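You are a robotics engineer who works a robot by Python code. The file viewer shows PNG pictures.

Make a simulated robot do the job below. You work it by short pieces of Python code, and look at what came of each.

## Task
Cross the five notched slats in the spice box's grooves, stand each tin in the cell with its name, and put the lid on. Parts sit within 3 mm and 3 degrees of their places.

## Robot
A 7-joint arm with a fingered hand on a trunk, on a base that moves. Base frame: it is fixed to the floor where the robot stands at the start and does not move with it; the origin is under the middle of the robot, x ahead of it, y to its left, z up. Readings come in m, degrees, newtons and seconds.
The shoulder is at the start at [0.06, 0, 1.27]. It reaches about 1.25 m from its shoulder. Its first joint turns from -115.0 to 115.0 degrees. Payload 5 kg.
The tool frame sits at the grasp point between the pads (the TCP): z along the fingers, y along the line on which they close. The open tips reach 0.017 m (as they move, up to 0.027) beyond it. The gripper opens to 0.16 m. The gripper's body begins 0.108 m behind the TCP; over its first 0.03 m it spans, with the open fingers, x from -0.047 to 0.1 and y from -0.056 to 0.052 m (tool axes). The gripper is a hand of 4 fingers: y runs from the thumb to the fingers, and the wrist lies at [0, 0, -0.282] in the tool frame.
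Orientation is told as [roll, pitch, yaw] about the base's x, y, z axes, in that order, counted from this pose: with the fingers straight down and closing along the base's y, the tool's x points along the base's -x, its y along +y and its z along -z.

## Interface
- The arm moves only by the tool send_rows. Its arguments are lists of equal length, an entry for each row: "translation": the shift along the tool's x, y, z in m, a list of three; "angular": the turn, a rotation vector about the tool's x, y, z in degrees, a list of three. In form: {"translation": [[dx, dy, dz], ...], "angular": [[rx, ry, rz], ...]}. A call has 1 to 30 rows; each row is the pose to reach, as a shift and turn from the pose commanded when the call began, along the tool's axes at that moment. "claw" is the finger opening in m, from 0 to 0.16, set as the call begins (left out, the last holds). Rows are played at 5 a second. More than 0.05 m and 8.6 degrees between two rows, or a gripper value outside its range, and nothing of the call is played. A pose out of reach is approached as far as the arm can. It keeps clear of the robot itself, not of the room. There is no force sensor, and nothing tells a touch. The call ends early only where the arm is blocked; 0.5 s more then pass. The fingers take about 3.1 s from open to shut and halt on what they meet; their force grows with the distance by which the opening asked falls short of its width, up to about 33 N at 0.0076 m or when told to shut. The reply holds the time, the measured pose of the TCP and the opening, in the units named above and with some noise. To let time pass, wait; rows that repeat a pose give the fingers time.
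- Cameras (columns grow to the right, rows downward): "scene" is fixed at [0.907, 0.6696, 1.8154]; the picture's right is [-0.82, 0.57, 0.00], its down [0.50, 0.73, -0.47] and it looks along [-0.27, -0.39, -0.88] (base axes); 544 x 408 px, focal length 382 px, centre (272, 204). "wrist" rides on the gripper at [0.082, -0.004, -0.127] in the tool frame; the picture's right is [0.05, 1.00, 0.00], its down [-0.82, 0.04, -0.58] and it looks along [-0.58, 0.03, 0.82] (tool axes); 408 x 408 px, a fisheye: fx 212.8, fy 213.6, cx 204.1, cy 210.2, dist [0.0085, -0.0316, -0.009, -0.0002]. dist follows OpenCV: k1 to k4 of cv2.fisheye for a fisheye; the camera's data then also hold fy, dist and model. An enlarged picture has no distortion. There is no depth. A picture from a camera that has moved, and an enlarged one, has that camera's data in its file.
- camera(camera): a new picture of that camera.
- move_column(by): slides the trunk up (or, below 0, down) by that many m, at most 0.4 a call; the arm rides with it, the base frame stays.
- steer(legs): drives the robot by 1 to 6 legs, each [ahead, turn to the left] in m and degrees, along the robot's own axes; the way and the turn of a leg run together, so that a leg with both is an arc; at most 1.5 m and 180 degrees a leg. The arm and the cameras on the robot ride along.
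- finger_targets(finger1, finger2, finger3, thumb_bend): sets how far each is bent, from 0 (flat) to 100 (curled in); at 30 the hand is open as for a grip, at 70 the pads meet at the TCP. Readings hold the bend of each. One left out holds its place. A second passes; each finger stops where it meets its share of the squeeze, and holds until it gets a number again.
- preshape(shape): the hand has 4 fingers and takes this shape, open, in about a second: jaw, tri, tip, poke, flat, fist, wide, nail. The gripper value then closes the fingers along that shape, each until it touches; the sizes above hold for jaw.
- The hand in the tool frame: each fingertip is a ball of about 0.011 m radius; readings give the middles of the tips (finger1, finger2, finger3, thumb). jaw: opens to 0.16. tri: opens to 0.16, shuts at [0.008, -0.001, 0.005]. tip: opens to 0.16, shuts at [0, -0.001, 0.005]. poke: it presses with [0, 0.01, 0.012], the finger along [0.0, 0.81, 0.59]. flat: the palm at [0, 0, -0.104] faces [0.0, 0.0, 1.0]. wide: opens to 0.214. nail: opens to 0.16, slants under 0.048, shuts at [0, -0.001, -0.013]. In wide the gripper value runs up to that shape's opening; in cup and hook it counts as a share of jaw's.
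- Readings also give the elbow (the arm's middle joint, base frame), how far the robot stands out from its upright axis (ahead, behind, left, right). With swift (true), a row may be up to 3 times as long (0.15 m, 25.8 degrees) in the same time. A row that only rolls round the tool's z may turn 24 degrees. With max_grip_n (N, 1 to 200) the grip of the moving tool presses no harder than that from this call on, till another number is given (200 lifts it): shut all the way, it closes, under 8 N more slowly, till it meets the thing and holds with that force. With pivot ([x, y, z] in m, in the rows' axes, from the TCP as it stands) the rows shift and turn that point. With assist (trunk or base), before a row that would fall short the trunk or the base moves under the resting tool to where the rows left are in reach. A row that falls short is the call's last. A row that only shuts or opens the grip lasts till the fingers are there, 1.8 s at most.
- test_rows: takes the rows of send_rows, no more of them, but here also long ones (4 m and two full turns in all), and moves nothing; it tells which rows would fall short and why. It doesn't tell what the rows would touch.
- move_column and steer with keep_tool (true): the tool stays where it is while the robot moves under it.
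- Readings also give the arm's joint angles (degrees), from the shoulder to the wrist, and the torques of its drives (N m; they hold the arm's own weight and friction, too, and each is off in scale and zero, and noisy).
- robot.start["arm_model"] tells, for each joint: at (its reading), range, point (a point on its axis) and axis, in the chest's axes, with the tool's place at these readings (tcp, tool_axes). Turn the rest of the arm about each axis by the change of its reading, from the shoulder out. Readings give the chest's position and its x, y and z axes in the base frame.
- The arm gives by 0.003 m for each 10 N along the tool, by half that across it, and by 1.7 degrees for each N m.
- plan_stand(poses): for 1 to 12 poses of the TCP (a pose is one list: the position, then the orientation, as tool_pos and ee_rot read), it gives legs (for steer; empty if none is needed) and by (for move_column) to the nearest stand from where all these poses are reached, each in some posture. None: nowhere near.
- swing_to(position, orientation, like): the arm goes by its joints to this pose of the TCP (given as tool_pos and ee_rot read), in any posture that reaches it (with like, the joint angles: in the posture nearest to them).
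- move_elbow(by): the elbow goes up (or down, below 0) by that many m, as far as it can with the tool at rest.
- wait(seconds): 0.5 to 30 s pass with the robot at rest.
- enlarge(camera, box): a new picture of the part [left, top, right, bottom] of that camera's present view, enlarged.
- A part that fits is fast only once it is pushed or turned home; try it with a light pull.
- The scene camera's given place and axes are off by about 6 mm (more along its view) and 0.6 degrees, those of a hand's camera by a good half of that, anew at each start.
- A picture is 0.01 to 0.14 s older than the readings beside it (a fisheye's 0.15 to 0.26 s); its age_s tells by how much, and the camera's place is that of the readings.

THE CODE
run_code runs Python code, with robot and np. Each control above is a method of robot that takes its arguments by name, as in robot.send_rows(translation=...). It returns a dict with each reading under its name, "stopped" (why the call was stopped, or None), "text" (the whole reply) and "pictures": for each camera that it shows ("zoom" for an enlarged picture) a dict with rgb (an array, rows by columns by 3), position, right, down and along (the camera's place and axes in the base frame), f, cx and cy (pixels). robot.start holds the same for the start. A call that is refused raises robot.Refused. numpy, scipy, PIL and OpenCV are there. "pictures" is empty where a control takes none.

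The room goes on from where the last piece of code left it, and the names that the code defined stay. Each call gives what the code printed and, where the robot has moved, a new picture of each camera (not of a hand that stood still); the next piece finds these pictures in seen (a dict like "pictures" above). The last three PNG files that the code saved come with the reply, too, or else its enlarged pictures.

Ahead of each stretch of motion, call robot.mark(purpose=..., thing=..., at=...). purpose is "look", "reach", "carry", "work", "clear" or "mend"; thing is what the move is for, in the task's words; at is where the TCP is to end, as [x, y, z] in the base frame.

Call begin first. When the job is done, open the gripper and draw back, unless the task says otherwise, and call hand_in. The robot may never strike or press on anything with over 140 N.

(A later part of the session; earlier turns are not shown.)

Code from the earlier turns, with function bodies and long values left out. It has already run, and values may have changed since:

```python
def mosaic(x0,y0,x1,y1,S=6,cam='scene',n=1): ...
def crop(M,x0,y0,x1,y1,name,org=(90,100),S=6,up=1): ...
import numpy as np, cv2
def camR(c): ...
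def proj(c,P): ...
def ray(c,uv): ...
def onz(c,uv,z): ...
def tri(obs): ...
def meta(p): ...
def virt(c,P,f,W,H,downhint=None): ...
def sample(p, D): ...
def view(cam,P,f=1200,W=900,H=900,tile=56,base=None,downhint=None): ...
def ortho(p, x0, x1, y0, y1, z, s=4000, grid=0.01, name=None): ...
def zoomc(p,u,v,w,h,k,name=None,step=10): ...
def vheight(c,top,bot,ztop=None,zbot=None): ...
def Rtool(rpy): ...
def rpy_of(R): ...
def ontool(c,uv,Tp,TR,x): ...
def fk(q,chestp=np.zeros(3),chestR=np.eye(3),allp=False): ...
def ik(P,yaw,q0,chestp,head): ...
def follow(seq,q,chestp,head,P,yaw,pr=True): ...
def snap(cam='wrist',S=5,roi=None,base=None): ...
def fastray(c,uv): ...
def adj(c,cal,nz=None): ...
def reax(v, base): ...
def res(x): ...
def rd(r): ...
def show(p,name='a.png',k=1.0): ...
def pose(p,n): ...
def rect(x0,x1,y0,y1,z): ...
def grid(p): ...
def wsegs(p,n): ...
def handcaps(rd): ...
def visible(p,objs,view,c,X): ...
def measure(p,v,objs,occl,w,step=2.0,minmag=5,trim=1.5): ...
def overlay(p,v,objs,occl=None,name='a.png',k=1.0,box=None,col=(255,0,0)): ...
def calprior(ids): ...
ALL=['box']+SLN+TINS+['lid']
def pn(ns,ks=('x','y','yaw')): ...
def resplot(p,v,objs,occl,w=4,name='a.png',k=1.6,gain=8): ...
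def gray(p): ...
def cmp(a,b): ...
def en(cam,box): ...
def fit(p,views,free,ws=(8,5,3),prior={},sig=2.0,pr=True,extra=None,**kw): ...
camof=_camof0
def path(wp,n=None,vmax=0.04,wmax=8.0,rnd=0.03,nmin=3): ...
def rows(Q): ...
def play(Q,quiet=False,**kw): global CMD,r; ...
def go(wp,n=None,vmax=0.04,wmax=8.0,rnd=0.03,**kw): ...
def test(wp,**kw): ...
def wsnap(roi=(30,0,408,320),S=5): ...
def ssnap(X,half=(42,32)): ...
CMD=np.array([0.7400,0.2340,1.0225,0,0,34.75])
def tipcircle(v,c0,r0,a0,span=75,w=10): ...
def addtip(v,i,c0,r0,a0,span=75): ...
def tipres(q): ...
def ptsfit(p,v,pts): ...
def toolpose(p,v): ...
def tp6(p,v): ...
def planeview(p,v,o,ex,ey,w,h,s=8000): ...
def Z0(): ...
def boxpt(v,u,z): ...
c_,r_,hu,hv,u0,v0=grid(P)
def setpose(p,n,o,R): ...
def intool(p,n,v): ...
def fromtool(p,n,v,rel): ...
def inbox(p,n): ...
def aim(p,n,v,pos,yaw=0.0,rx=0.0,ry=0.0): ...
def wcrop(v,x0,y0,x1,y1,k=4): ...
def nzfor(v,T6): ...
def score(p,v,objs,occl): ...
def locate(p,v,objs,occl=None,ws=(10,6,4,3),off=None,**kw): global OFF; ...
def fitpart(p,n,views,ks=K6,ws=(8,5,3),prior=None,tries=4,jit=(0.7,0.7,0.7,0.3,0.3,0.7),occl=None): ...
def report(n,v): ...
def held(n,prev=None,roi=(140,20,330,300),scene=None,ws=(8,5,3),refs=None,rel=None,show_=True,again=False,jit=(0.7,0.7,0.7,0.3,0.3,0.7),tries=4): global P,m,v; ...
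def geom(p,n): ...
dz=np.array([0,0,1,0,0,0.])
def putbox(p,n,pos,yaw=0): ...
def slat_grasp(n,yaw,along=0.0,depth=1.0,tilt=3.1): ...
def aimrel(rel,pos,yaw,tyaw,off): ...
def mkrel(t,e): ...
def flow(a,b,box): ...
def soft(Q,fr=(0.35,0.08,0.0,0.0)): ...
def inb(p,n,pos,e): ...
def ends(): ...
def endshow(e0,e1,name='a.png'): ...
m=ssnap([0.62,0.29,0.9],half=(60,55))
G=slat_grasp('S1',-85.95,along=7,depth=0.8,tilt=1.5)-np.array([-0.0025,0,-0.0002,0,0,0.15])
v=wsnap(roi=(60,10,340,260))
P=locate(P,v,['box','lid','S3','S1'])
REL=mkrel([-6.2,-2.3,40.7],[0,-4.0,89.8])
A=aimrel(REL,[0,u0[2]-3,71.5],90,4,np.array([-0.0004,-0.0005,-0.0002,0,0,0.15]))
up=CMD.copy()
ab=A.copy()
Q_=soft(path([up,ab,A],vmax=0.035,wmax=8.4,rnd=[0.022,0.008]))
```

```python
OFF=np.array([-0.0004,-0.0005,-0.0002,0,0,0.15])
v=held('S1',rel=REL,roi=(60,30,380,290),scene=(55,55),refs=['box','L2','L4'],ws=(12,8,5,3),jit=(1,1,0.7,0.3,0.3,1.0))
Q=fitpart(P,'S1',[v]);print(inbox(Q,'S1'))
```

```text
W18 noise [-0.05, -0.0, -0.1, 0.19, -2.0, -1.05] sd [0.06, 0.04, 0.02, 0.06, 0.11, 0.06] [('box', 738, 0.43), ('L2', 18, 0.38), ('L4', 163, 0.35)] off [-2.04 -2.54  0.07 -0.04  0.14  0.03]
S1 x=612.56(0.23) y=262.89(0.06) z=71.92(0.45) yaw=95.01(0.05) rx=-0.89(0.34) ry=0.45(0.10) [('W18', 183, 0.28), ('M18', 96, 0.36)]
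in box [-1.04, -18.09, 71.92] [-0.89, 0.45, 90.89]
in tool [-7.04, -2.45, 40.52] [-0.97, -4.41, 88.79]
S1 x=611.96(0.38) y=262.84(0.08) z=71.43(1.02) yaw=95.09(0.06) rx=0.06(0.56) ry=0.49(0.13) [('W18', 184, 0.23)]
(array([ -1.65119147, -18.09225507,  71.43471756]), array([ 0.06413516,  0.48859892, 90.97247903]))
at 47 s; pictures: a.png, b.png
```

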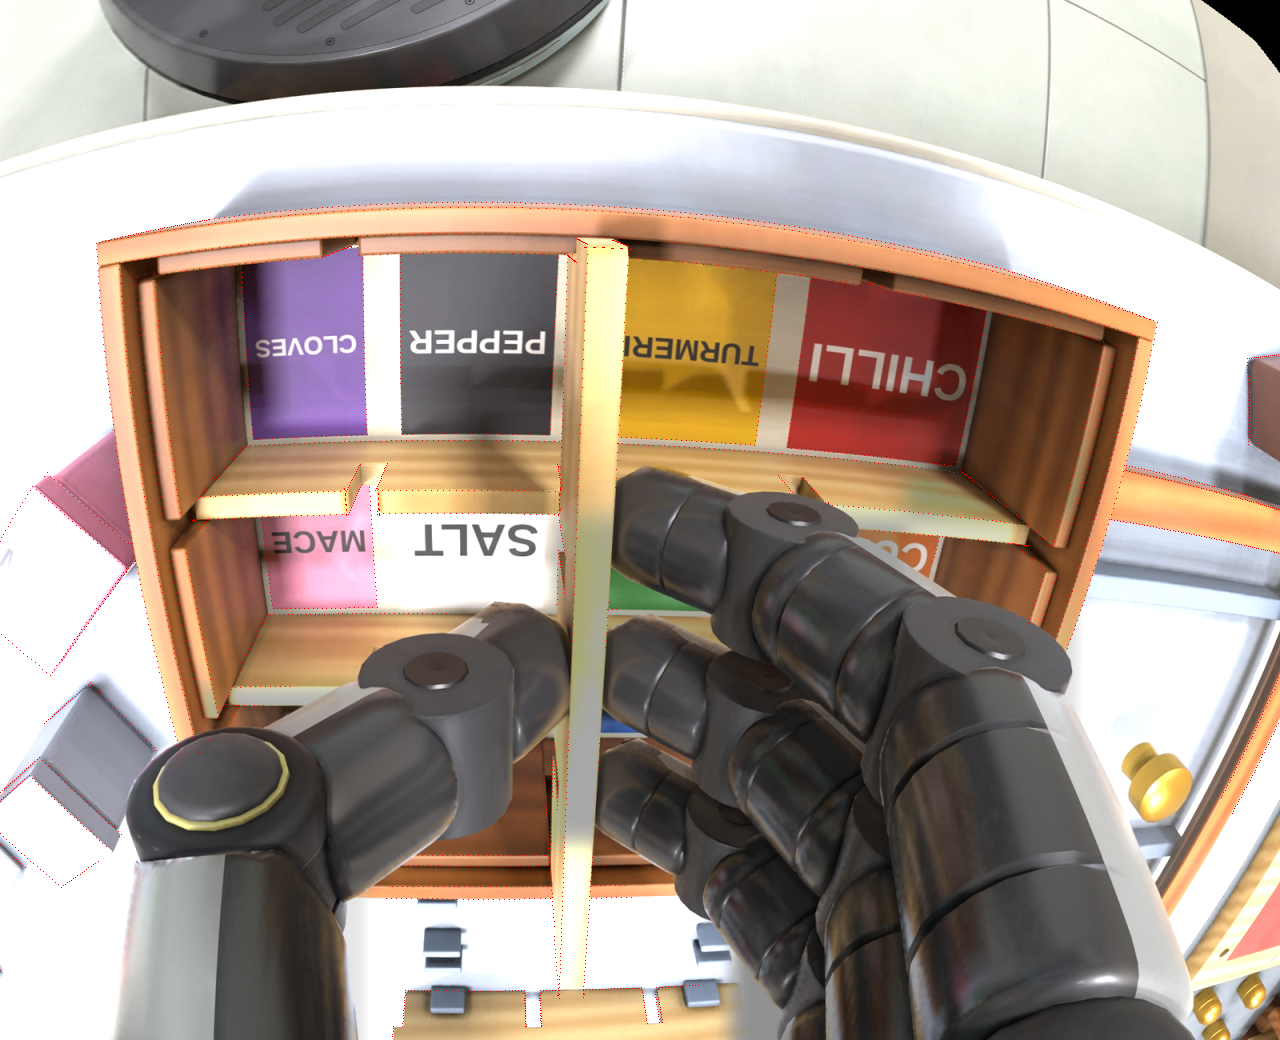

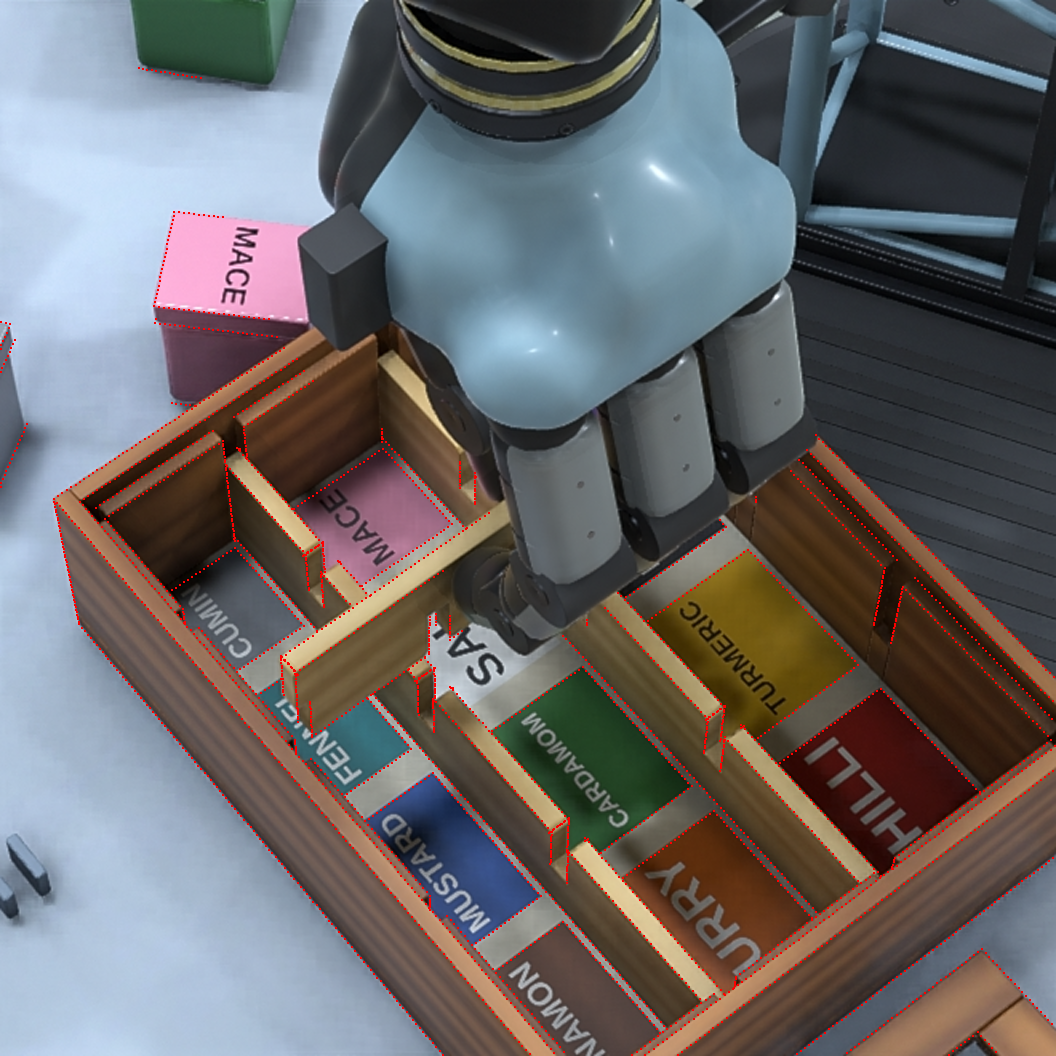

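```python
def around(p,v,n,loc,half,k,objs=None):
    o,R=pose(p,n);u=proj(camof(p,v),(o+R@np.array(loc,float))/1000)
    return overlay(p,v,objs or ALL,ALL,name=None,k=k,box=(u[0]-half,u[1]-half,int(u[0]-half)+2*half,int(u[1]-half)+2*half))
show(np.vstack([np.hstack([around(P,v,'S1',[0,84,35],60,5),around(P,v,'S1',[0,-84,35],60,5)]),np.hstack([around(P,m,'S1',[0,-78,20],50,6),around(P,m,'S1',[0,-35,15],50,6)])]),'a.png')
```

```text
at 47 s; pictures: a.png
```

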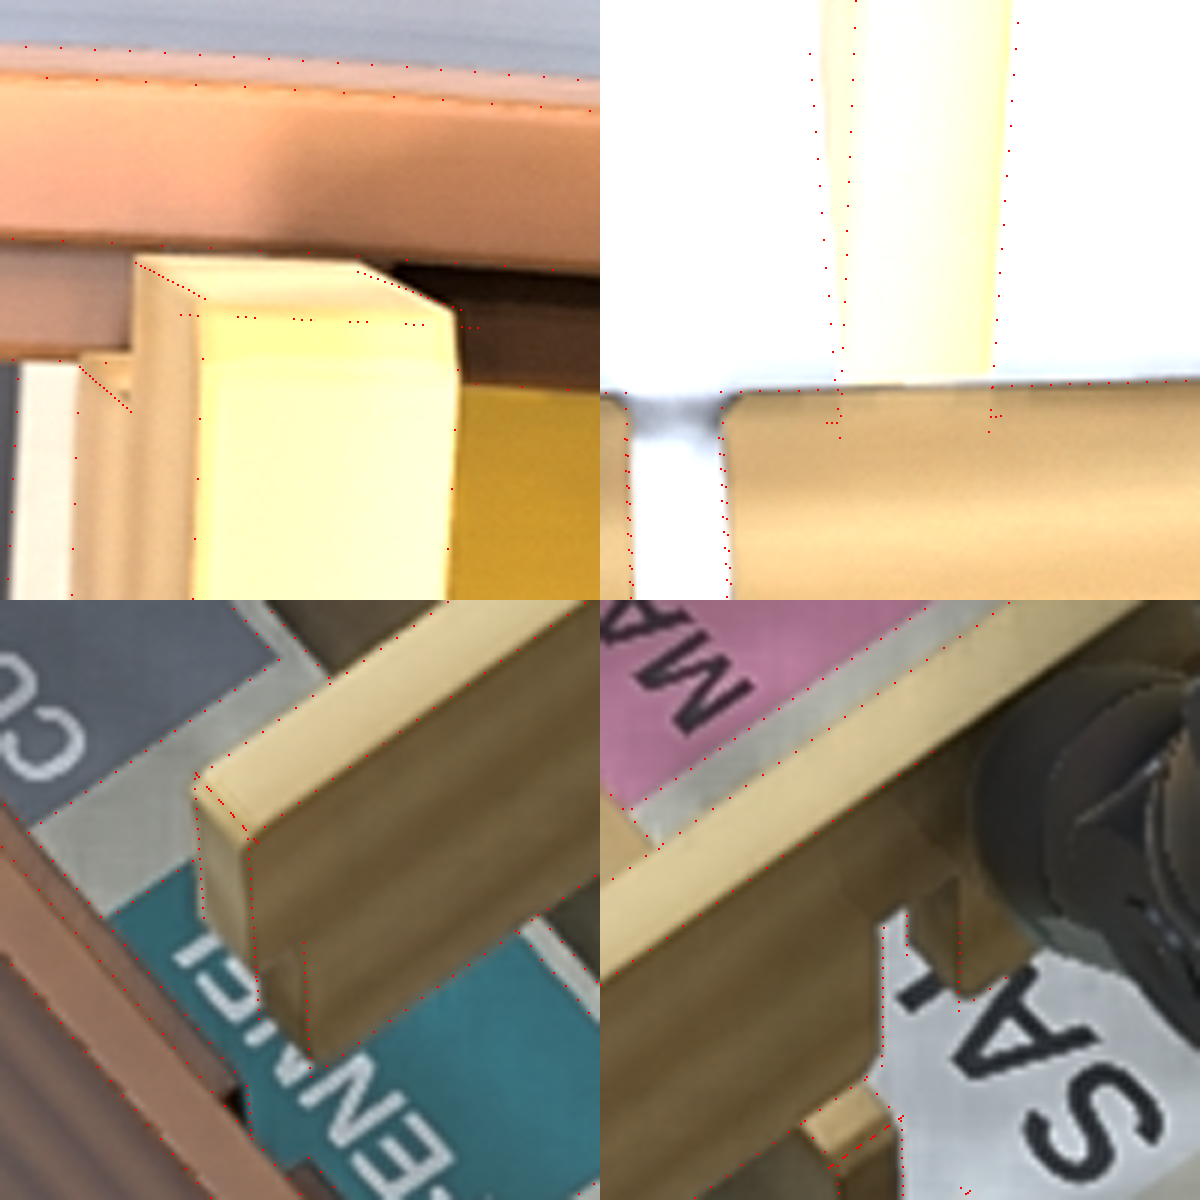

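```python
P=inb(P,'S1',[-1.2,-18.09,71.7],[-0.5,0.47,90.92])
A=aim(P,'S1',v,[-0.05,u0[2]-3-0.1,55.5],yaw=90);print(A.round(4))
play(soft([(CMD+A+dz*0.015)/2,A+dz*0.014,A+dz*0.0115,A+dz*0.008,A+dz*0.004,A]))
```

```text
[0.6091 0.2665 0.957  4.4588 0.5242 2.8513]
rows 9 t 48.9 stopped None cmd [0.6091, 0.2665, 0.957, 4.4588, 0.5242, 2.8513] err [-0.8, -1.1, 0.5, -0.1, 0.2, 0.2] gap 0.0
  tips [[0.0296, 0.0098, 0.0066], [-0.0001, 0.011, 0.006], [-0.03, 0.0112, 0.0065], [0.0011, -0.0147, 0.0035]] bend [70.0, 70.0, 70.0, 70.0] 
  q [34.6, 18.0, 23.7, 131.4, -5.4, 31.3, -65.6] tau [-0.31, -23.29, 2.34, -10.21, 0.24, -0.24, -0.09] trunk [-0.495, 0.495]
at 49 s; pictures: scene, wrist
```

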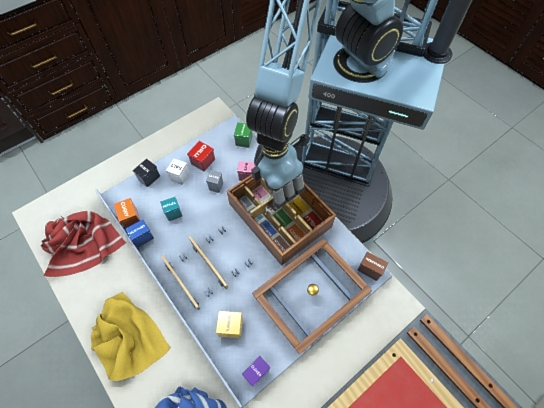

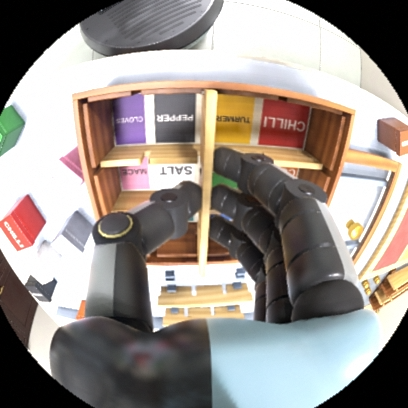

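```python
v=held('S1',W18,roi=(80,40,360,290),scene=(50,50),refs=['box','L2','L4'],ws=(10,6,4,3))
Q=fitpart(P,'S1',[v]);print(inbox(Q,'S1'));E0=[en('wrist',b) for b in ([182,70,238,126],[174,240,230,296])]
```

```text
W19 noise [0.05, 0.05, -0.02, -0.69, -1.79, 0.09] sd [0.05, 0.04, 0.02, 0.04, 0.09, 0.06] [('box', 731, 0.49), ('L2', 8, 0.4), ('L4', 149, 0.42)] off [-1.93 -2.14 -0.27 -0.01  0.25  0.17]
S1 x=613.41(0.21) y=265.53(0.06) z=54.80(0.44) yaw=94.06(0.04) rx=-0.04(0.32) ry=-0.31(0.10) [('W19', 181, 0.18), ('M19', 89, 0.29)]
in box [-0.01, -15.51, 54.8] [-0.04, -0.31, 89.94]
in tool [-6.87, -2.38, 41.1] [-0.73, -4.15, 88.95]
S1 x=613.32(0.26) y=265.51(0.08) z=54.94(0.99) yaw=94.08(0.05) rx=0.06(0.40) ry=-0.32(0.13) [('W19', 181, 0.18)]
(array([ -0.10085955, -15.51884579,  54.93602526]), array([ 0.06087228, -0.31910478, 89.95740851]))
at 49 s; pictures: a.png, b.png
```

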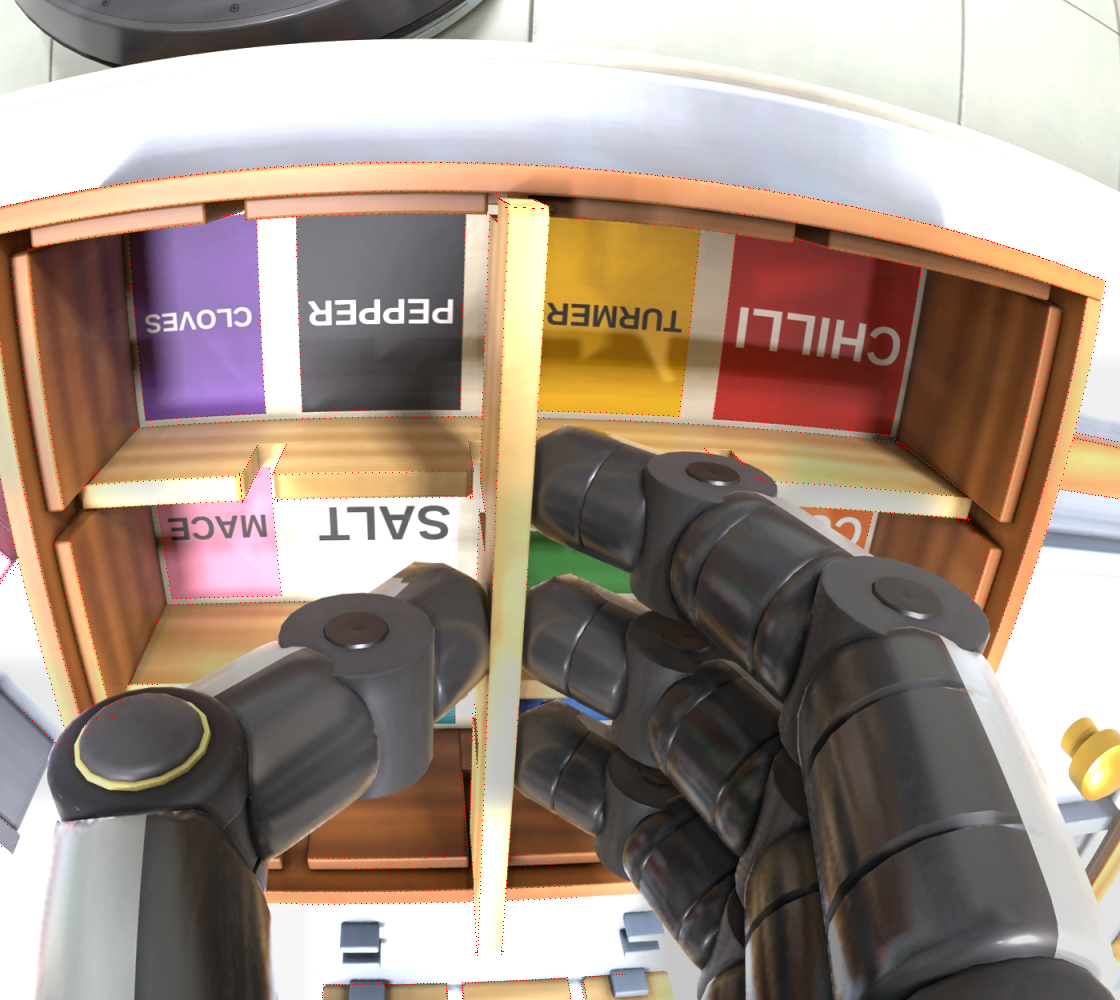

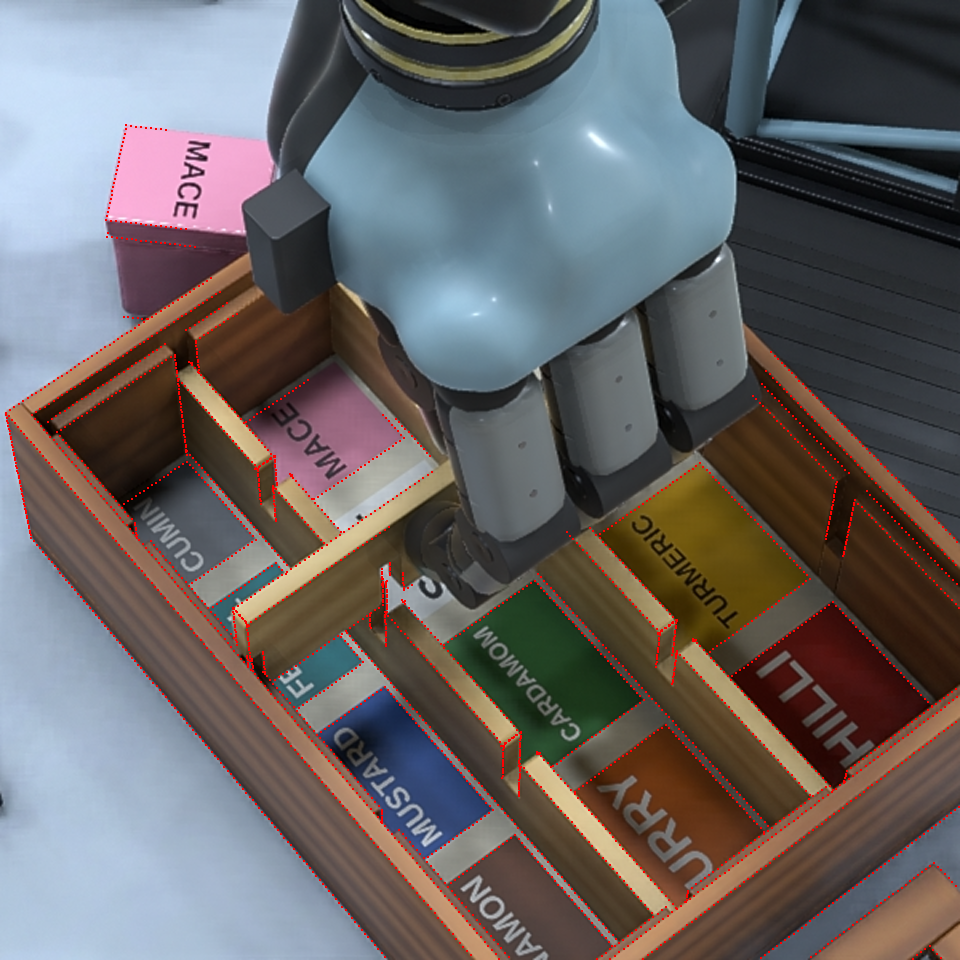

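```python
A=aim(P,'S1',v,[-0.05,u0[2]-3-0.05,54.5],yaw=90);print(A.round(4))
play([A]+[A-dz*d/1000 for d in (1,3,6,9.5,13,17,21,24.5,27.5,30,31.5,32)])
E1=[en('wrist',b) for b in ([182,70,238,126],[174,240,230,296])];endshow(E0,E1)
```

```text
[0.6091 0.2662 0.9567 4.1482 0.5555 2.9053]
rows 13 t 51.6 stopped None cmd [0.6091, 0.2662, 0.9247, 4.1482, 0.5555, 2.9053] err [0.0, 0.1, 1.0, -0.0, -0.1, 0.1] gap 0.0003
  tips [[0.0301, 0.0097, 0.0054], [-0.0001, 0.011, 0.006], [-0.03, 0.0112, 0.0065], [0.0011, -0.0147, 0.0035]] bend [70.0, 70.0, 70.0, 70.0] 
  q [32.3, 21.3, 21.5, 132.3, -8.2, 27.0, -63.1] tau [-0.91, -25.02, 2.06, -8.86, 0.04, -0.42, -0.03] trunk [-0.495, 0.495]
at 52 s; pictures: scene, wrist, a.png
```

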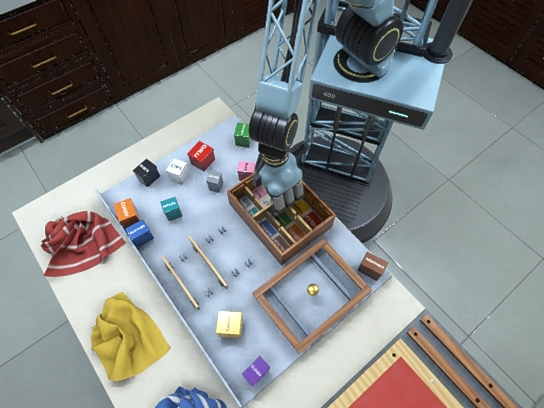

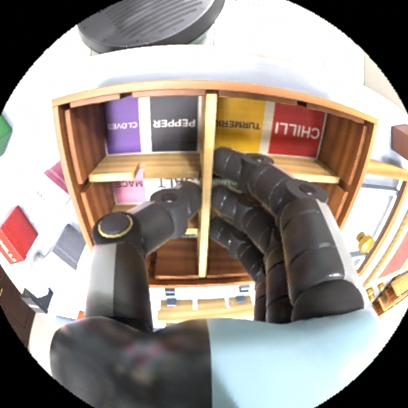

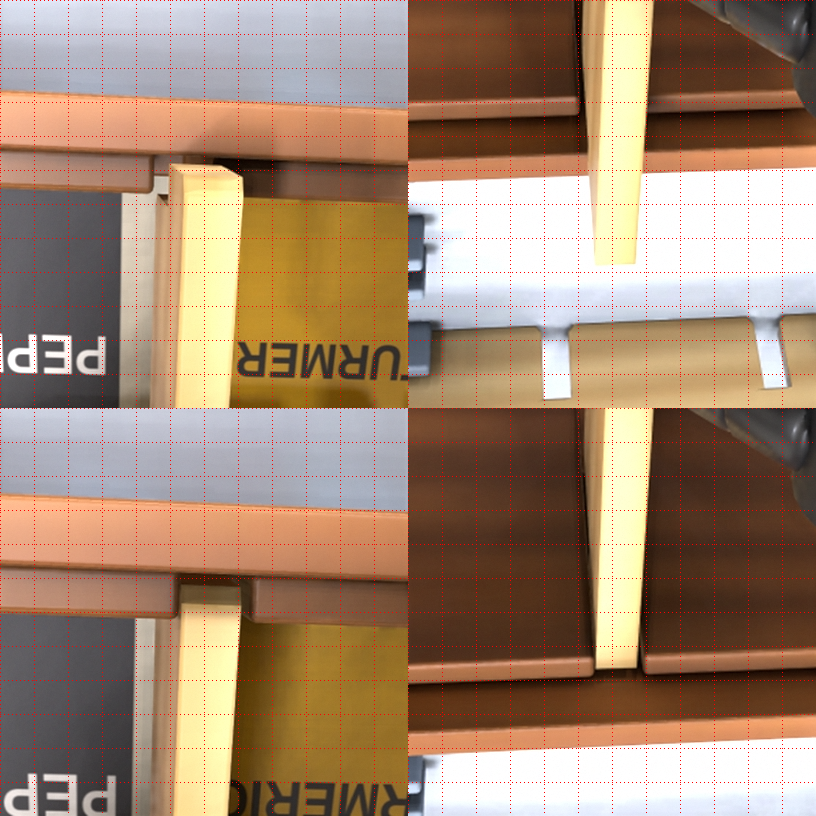

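```python
robot.mark(purpose='clear',thing='first short notched slat',at=[0.609,0.266,0.97])
play([CMD],claw=0.0105,quiet=True)
```

```text
rows 1 t 52.8 stopped None cmd [0.6091, 0.2662, 0.9247, 4.1482, 0.5555, 2.9053] err [0.1, -0.1, 1.0, -0.1, -0.1, 0.1] gap 0.0091
at 53 s; pictures: scene, wrist
```

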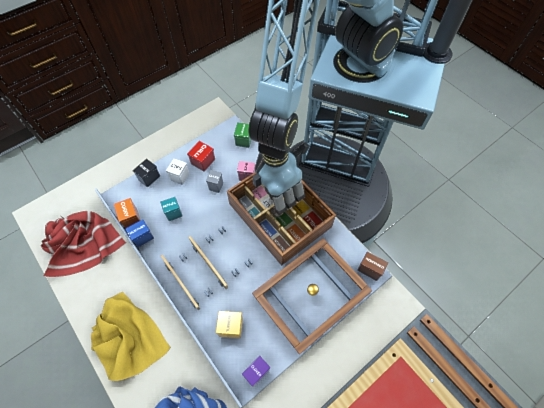

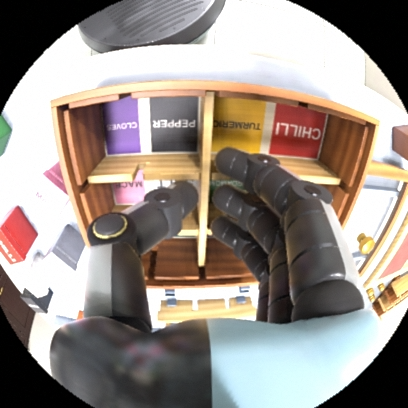

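```python
def seated(n,pos,yaw,roi=(60,50,380,300),others=('L2','L4')):
    global P,v,m
    P=putbox(P,n,pos,yaw)
    v=wsnap(roi=roi);P=locate(P,v,['box']+list(others));m=ssnap([0.62,0.29,0.9],half=(60,55))
    P=fitpart(P,n,[v,m],ws=(10,6,4,3));print(inbox(P,n))
    Q=fit(P,[(m,['box'],ALL)],pn(['box']),ws=(5,3))
    overlay(P,v,ALL,name='a.png',k=0.8);overlay(P,m,ALL,name='b.png',k=1.5)
seated('S1',[0,u0[2]-3,8],90)
```

```text
W20 noise [0.08, 0.1, 0.06, -1.38, -1.87, 0.75] sd [0.04, 0.03, 0.02, 0.03, 0.05, 0.05] [('box', 728, 0.42), ('L2', 33, 1.08), ('L4', 137, 0.44)] off [-1.74 -2.29  0.04  0.04 -0.09  0.08]
S1 x=613.17(0.68) y=265.01(0.13) z=7.93(0.78) yaw=94.11(0.08) rx=0.03(0.81) ry=-0.17(0.14) [('W20', 123, 0.29), ('M20', 36, 0.15)]
(array([ -0.28420533, -16.00770451,   7.93276385]), array([ 0.02593558, -0.16526687, 89.99270995]))
box.x=612.28(0.05) box.y=281.00(0.05) box.yaw=4.10(0.03)
at 53 s; pictures: a.png, b.png
```

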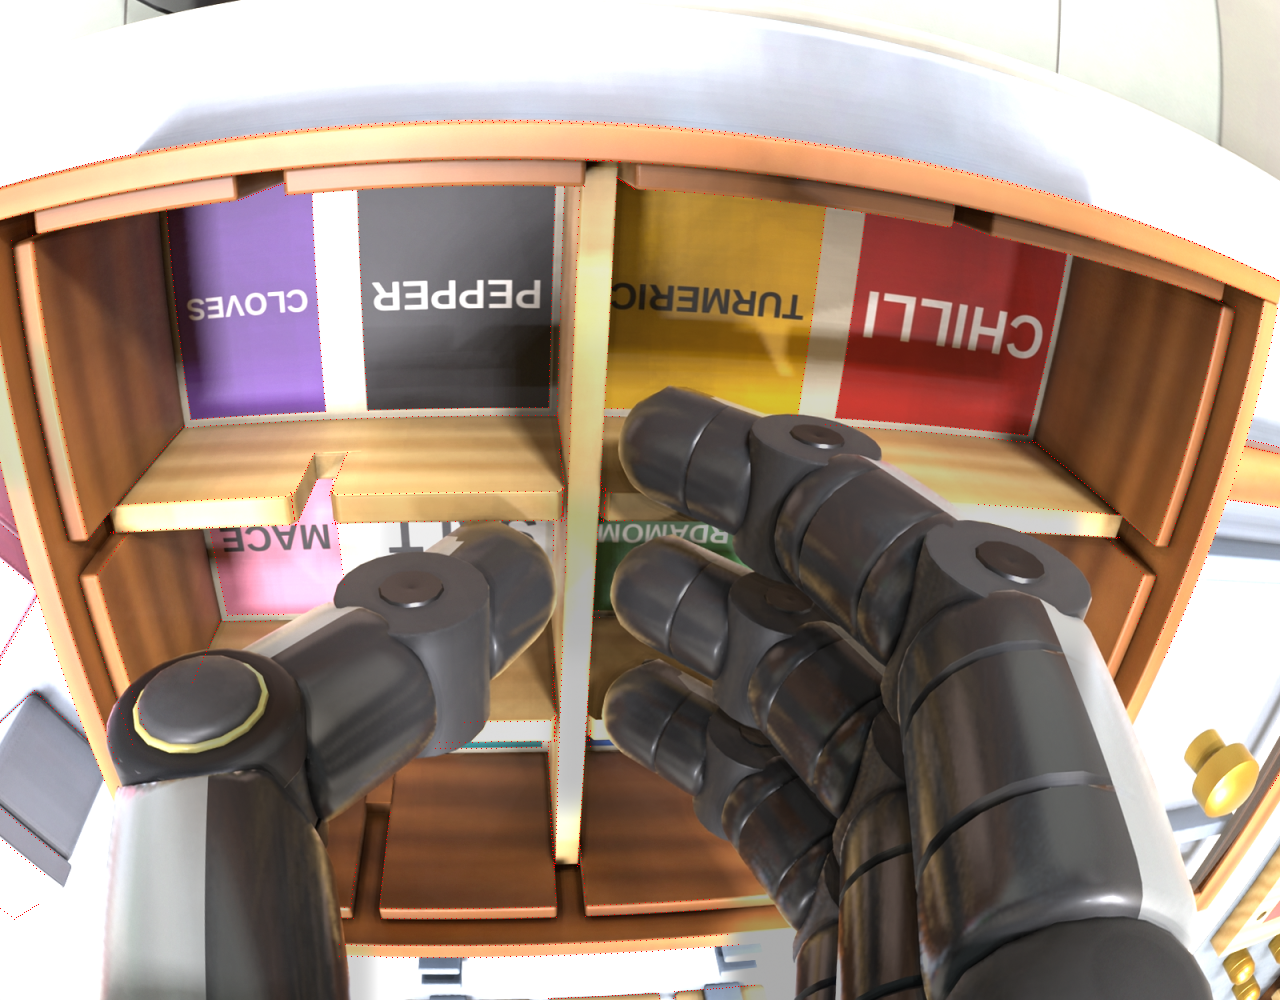

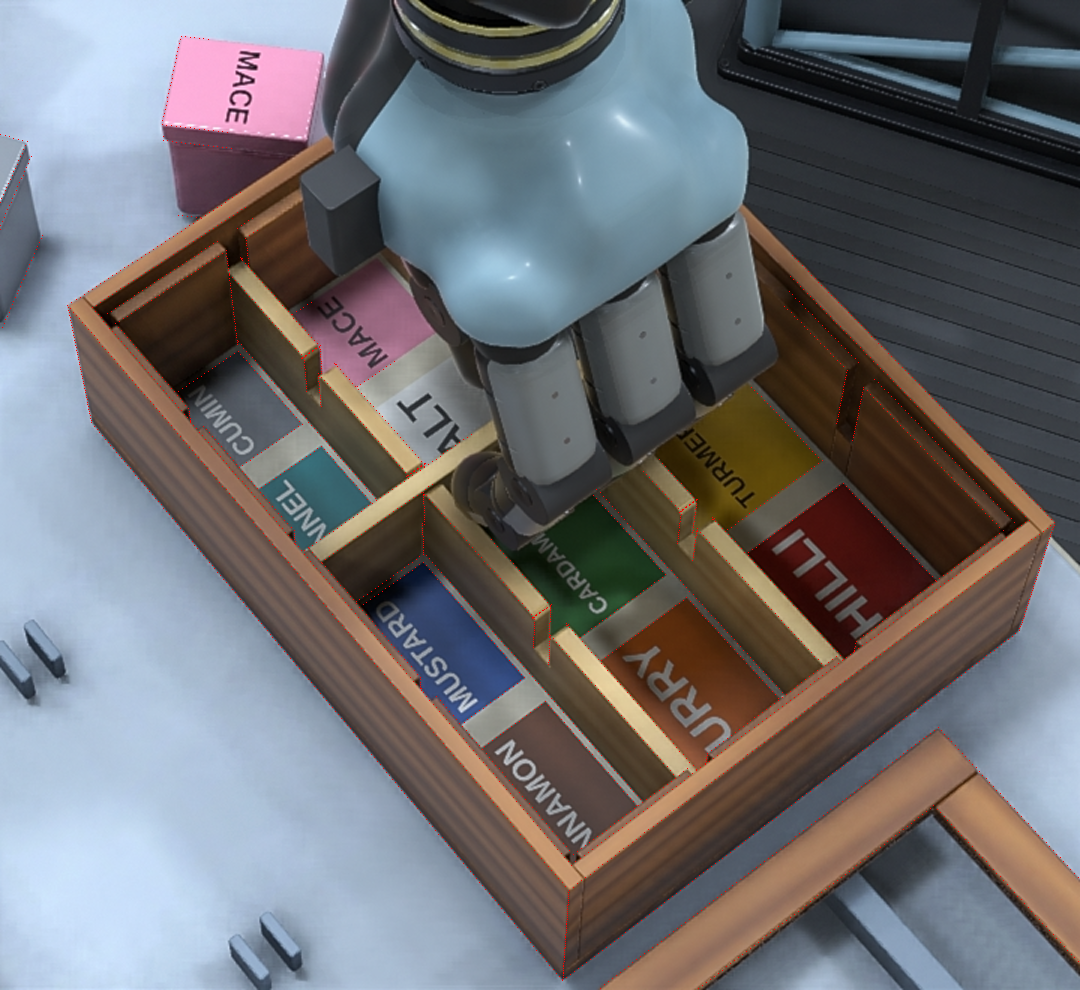

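```python
G=slat_grasp('S3',94.1,along=7,depth=0.8,tilt=3.3)-np.array([-0.0012,-0.0008,-0.0002,0.1,0,0.05]);print(G.round(4))
robot.mark(purpose='reach',thing='second short notched slat',at=G[:3].tolist())
up=CMD.copy();up[2]=0.975;ab=G.copy();ab[2]=0.965
Q_=path([up,ab,G+dz*0.008],vmax=0.035,wmax=8.4,rnd=[0.022,0.025]);Q_=np.vstack([Q_,G+dz*0.003,G+dz*0.0005,G]);print(Q_[[0,1,2,3,4,-8,-7,-6,-5,-4]].round(3))
play(Q_)
```

```text
[ 0.8518  0.2919  0.9016  3.2     0.     94.05  ]
[[ 0.609  0.266  0.93   4.148  0.556  2.905]
 [ 0.609  0.266  0.947  4.148  0.556  2.905]
 [ 0.617  0.267  0.971  4.119  0.538  5.7  ]
 [ 0.637  0.269  0.974  4.037  0.491 13.56 ]
 [ 0.658  0.271  0.973  3.956  0.443 21.42 ]
 [ 0.826  0.289  0.966  3.301  0.059 84.299]
 [ 0.847  0.291  0.958  3.22   0.012 92.154]
 [ 0.852  0.292  0.931  3.2    0.    94.05 ]
 [ 0.852  0.292  0.915  3.2    0.    94.05 ]
 [ 0.852  0.292  0.91   3.2    0.    94.05 ]]
rows 20 t 57.1 stopped None cmd [0.8518, 0.2919, 0.9016, 3.2, 0.0, 94.05] err [-0.5, 0.6, -0.3, 0.1, 0.1, 0.2] gap 0.0088
  tips [[0.0308, 0.0161, 0.007], [-0.0006, 0.0159, 0.0071], [-0.0301, 0.0159, 0.007], [0.0002, -0.0176, 0.0041]] bend [67.0, 67.0, 67.0, 68.0] 
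  q [41.9, 48.0, 36.4, 93.4, -32.4, 53.1, -142.6] tau [-0.64, -40.16, 8.66, -11.48, 0.01, -0.23, 0.01] trunk [-0.495, 0.495]
at 57 s; pictures: scene, wrist
```

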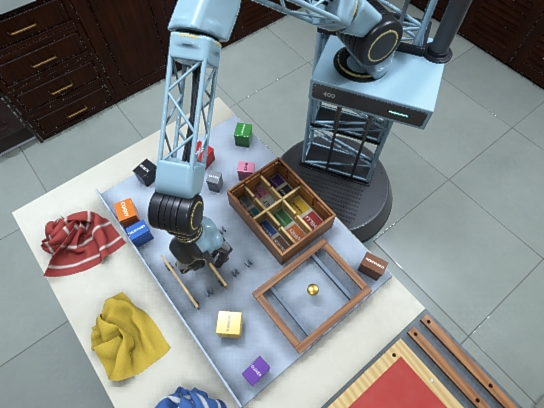

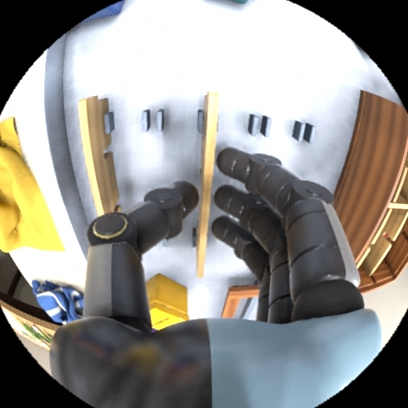

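```python
play([CMD],claw=0.0,max_grip_n=12,quiet=True)
REL=mkrel([-7.0,-2.4,40.8],[0,-4.3,89.6]);OFF=np.array([-0.0019,-0.0023,0,0,0.1,0.1])
A=aimrel(REL,[0,u0[3]-3,71],90,4,OFF);print(A.round(4))
robot.mark(purpose='carry',thing='second short notched slat',at=(A[:3]-[0,0,0.048]).tolist())
up=CMD.copy();up[2]=0.995;ab=A.copy();ab[2]=0.995
Q_=soft(path([up,ab,A],vmax=0.035,wmax=8.4,rnd=[0.022,0.008]))
play(Q_)
```

```text
rows 1 t 58.0 stopped None cmd [0.8518, 0.2919, 0.9016, 3.2, 0.0, 94.05] err [-0.5, 0.6, -0.2, 0.1, 0.1, 0.2] gap 0.0009
[ 0.6041  0.3259  0.9726  4.2999 -0.07    3.6219]
rows 20 t 62.4 stopped None cmd [0.6041, 0.3259, 0.9726, 4.2999, -0.07, 3.6219] err [0.1, -0.8, 0.2, -0.1, 0.6, 0.5] gap 0.0016
  tips [[0.0304, 0.0115, 0.0064], [-0.0002, 0.0106, 0.0055], [-0.0298, 0.0114, 0.006], [0.0, -0.0129, 0.0033]] bend [70.0, 70.0, 70.0, 70.0] 
  q [28.9, 18.1, 25.2, 128.3, -6.6, 33.8, -58.6] tau [-1.13, -22.83, 2.48, -10.79, 0.08, -0.45, 0.02] trunk [-0.495, 0.495]
at 62 s; pictures: scene, wrist
```

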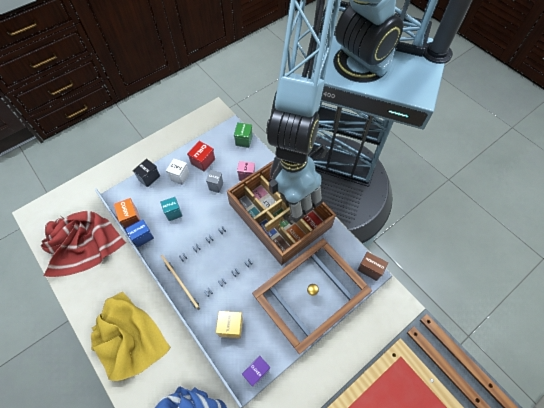

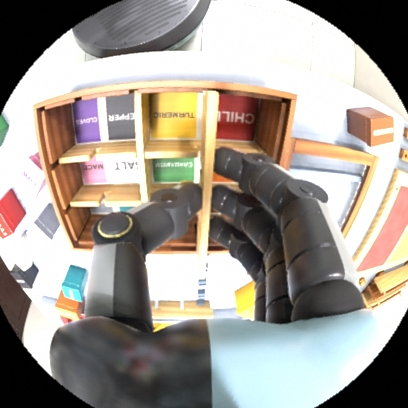

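```python
v=held('S3',rel=REL,roi=(40,40,340,290),scene=(55,55),refs=['box','L4','S1'],ws=(12,8,5,3),jit=(1,1,0.7,0.3,0.3,1.0))
Q=fitpart(P,'S3',[v]);print(inbox(Q,'S3'))
```

```text
W21 noise [0.05, 0.05, 0.02, -1.19, -1.28, 0.45] sd [0.05, 0.04, 0.02, 0.05, 0.09, 0.09] [('box', 772, 0.39), ('L4', 157, 0.29), ('S1', 81, 0.31)] off [-1.99 -2.91  0.26  0.05  0.46  0.3 ]
S3 x=609.16(0.26) y=324.13(0.07) z=72.28(0.47) yaw=94.53(0.05) rx=0.03(0.39) ry=0.01(0.10) [('W21', 183, 0.2), ('M21', 89, 0.25)]
in box [-0.04, 43.24, 72.28] [0.03, 0.01, 90.41]
in tool [-7.34, -2.38, 39.73] [-0.31, -4.36, 89.39]
S3 x=609.07(0.37) y=324.11(0.09) z=72.49(0.95) yaw=94.54(0.06) rx=0.13(0.55) ry=-0.01(0.12) [('W21', 182, 0.21)]
(array([-0.12677731, 43.22706398, 72.49451087]), array([ 0.12596538, -0.00600411, 90.41982357]))
at 62 s; pictures: a.png, b.png
```

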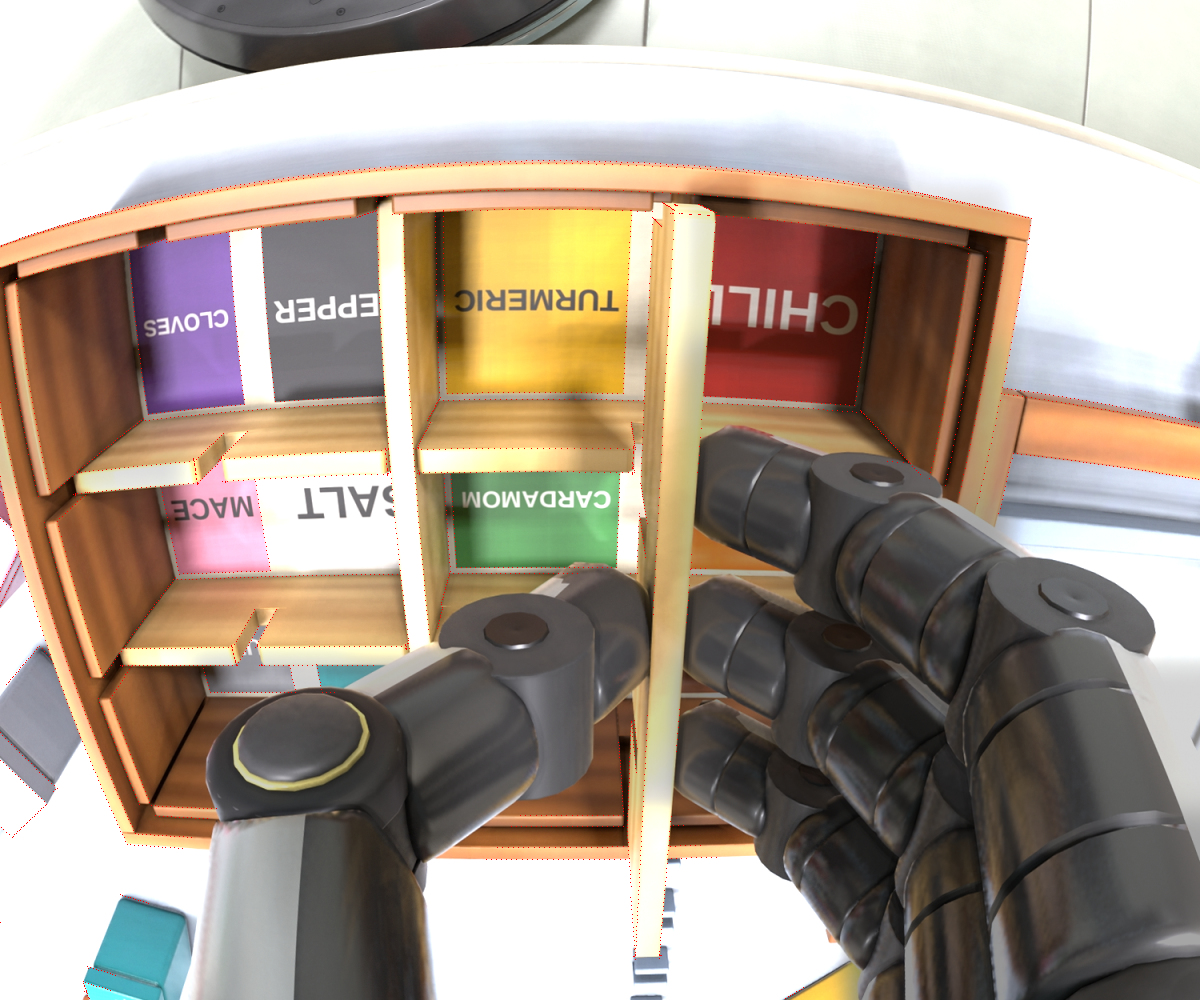

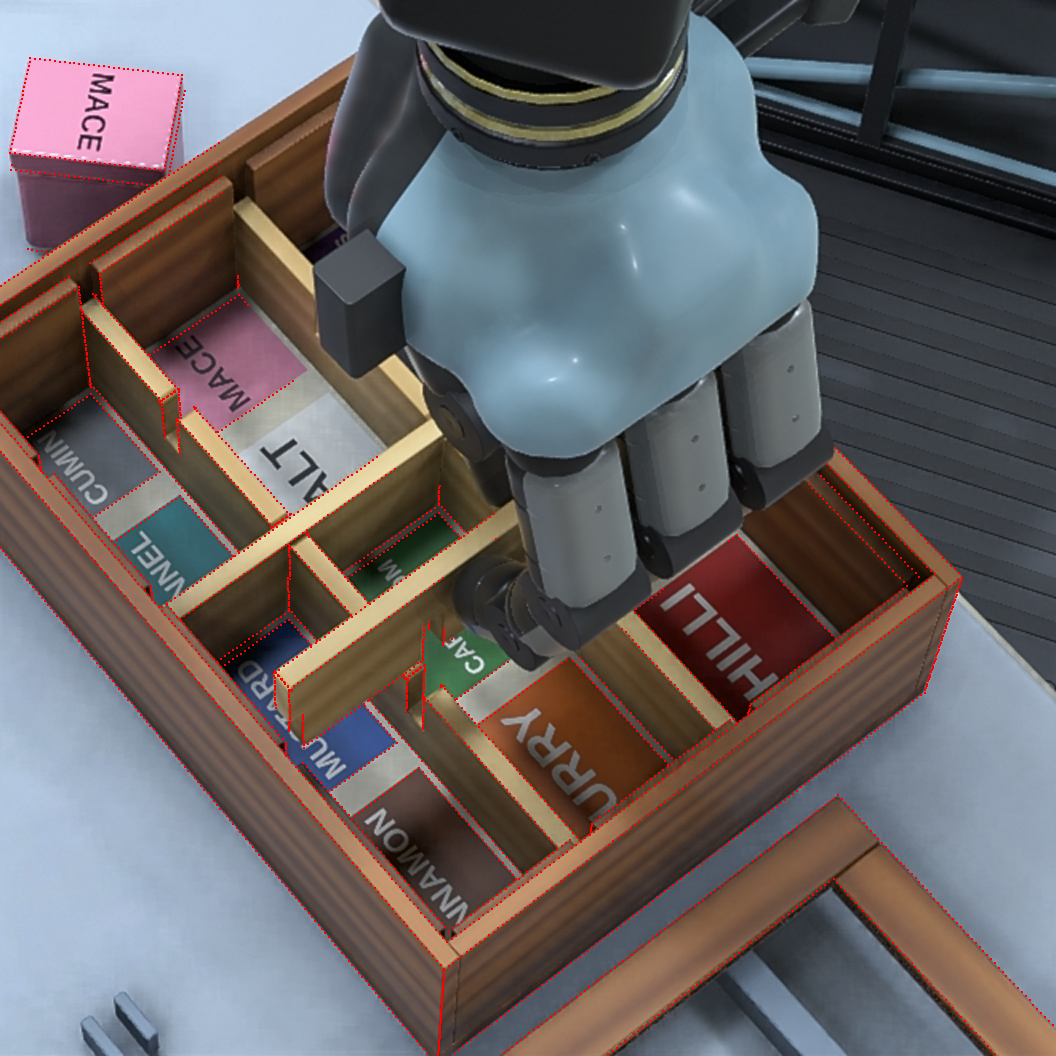

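```python
A=aim(P,'S3',v,[-0.05,u0[3]-3-0.3,55.5],yaw=90);print(A.round(4))
play(soft([A+dz*0.015,A+dz*0.012,A+dz*0.008,A+dz*0.004,A]),quiet=True)
```

```text
[ 0.6041  0.3263  0.9558  4.31   -0.1009  3.2168]
rows 8 t 64.1 stopped None cmd [0.6041, 0.3263, 0.9558, 4.31, -0.1009, 3.2168] err [-0.2, 0.5, 0.4, -0.0, 0.0, -0.0] gap 0.0016
at 64 s; pictures: scene, wrist
```

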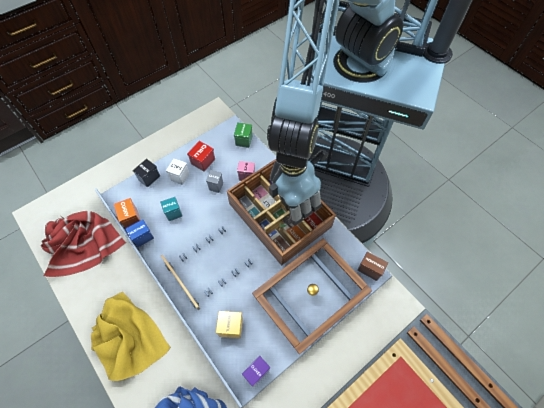

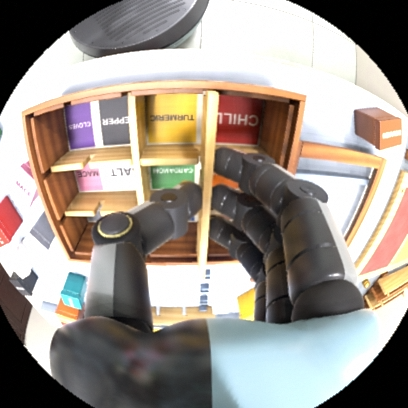

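```python
v=held('S3',W21,roi=(60,50,320,290),scene=(50,50),refs=['box','L4','S1'],ws=(10,6,4,3),show_=False)
E0=[en('wrist',b) for b in ([182,70,238,126],[174,240,230,296])];show(np.hstack([e['rgb'] for e in E0]))
```

```text
W22 noise [-0.02, 0.0, -0.02, -1.22, -2.26, -0.28] sd [0.04, 0.04, 0.02, 0.04, 0.07, 0.08] [('box', 590, 0.39), ('L4', 145, 0.28), ('S1', 77, 0.35)] off [-1.82 -2.9  -0.27  0.06  0.17 -0.06]
S3 x=609.63(0.21) y=324.45(0.06) z=54.84(0.43) yaw=93.73(0.04) rx=-0.46(0.33) ry=-0.03(0.10) [('W22', 176, 0.18), ('M22', 94, 0.19)]
in box [0.46, 43.53, 54.84] [-0.46, -0.03, 89.61]
in tool [-7.48, -2.35, 39.91] [-0.49, -4.33, 89.42]
at 64 s; pictures: a.png
```

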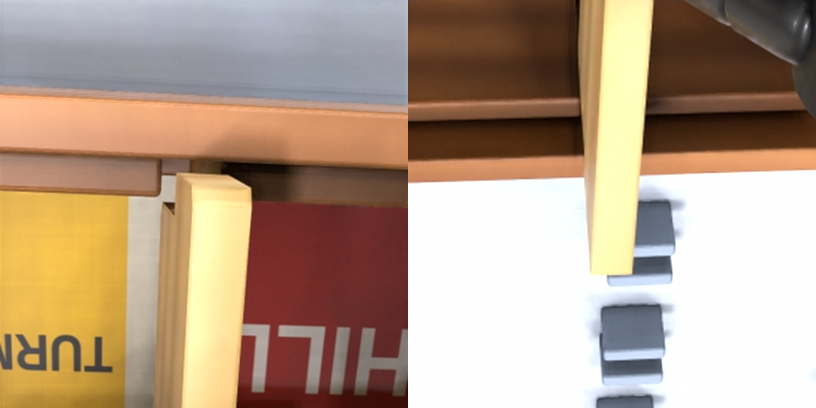

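```python
A=aim(P,'S3',v,[0.0,u0[3]-3-0.1,54.6],yaw=89.92,rx=-0.2);print(A.round(4))
play([A]+[A-dz*d/1000 for d in (0.5,2.5,5.5,9,13,17,21,24.5,27.5,29.7,31)])
E1=[en('wrist',b) for b in ([182,70,238,126],[174,240,230,296])];endshow(E0,E1)
```

```text
[0.6038 0.3264 0.9556 4.2734 0.1608 3.5261]
rows 12 t 66.9 stopped None cmd [0.6038, 0.3264, 0.9246, 4.2734, 0.1608, 3.5261] err [-0.7, -0.9, 0.5, 0.0, 0.0, 0.2] gap 0.0016
  tips [[0.0304, 0.0115, 0.0064], [-0.0002, 0.0106, 0.0055], [-0.0298, 0.0114, 0.006], [0.0, -0.0129, 0.0033]] bend [70.0, 70.0, 70.0, 69.0] 
  q [26.0, 23.0, 22.3, 129.8, -10.3, 27.3, -55.2] tau [-1.02, -25.85, 2.7, -8.88, 0.07, -0.4, -0.01] trunk [-0.495, 0.495]
at 67 s; pictures: scene, wrist, a.png
```

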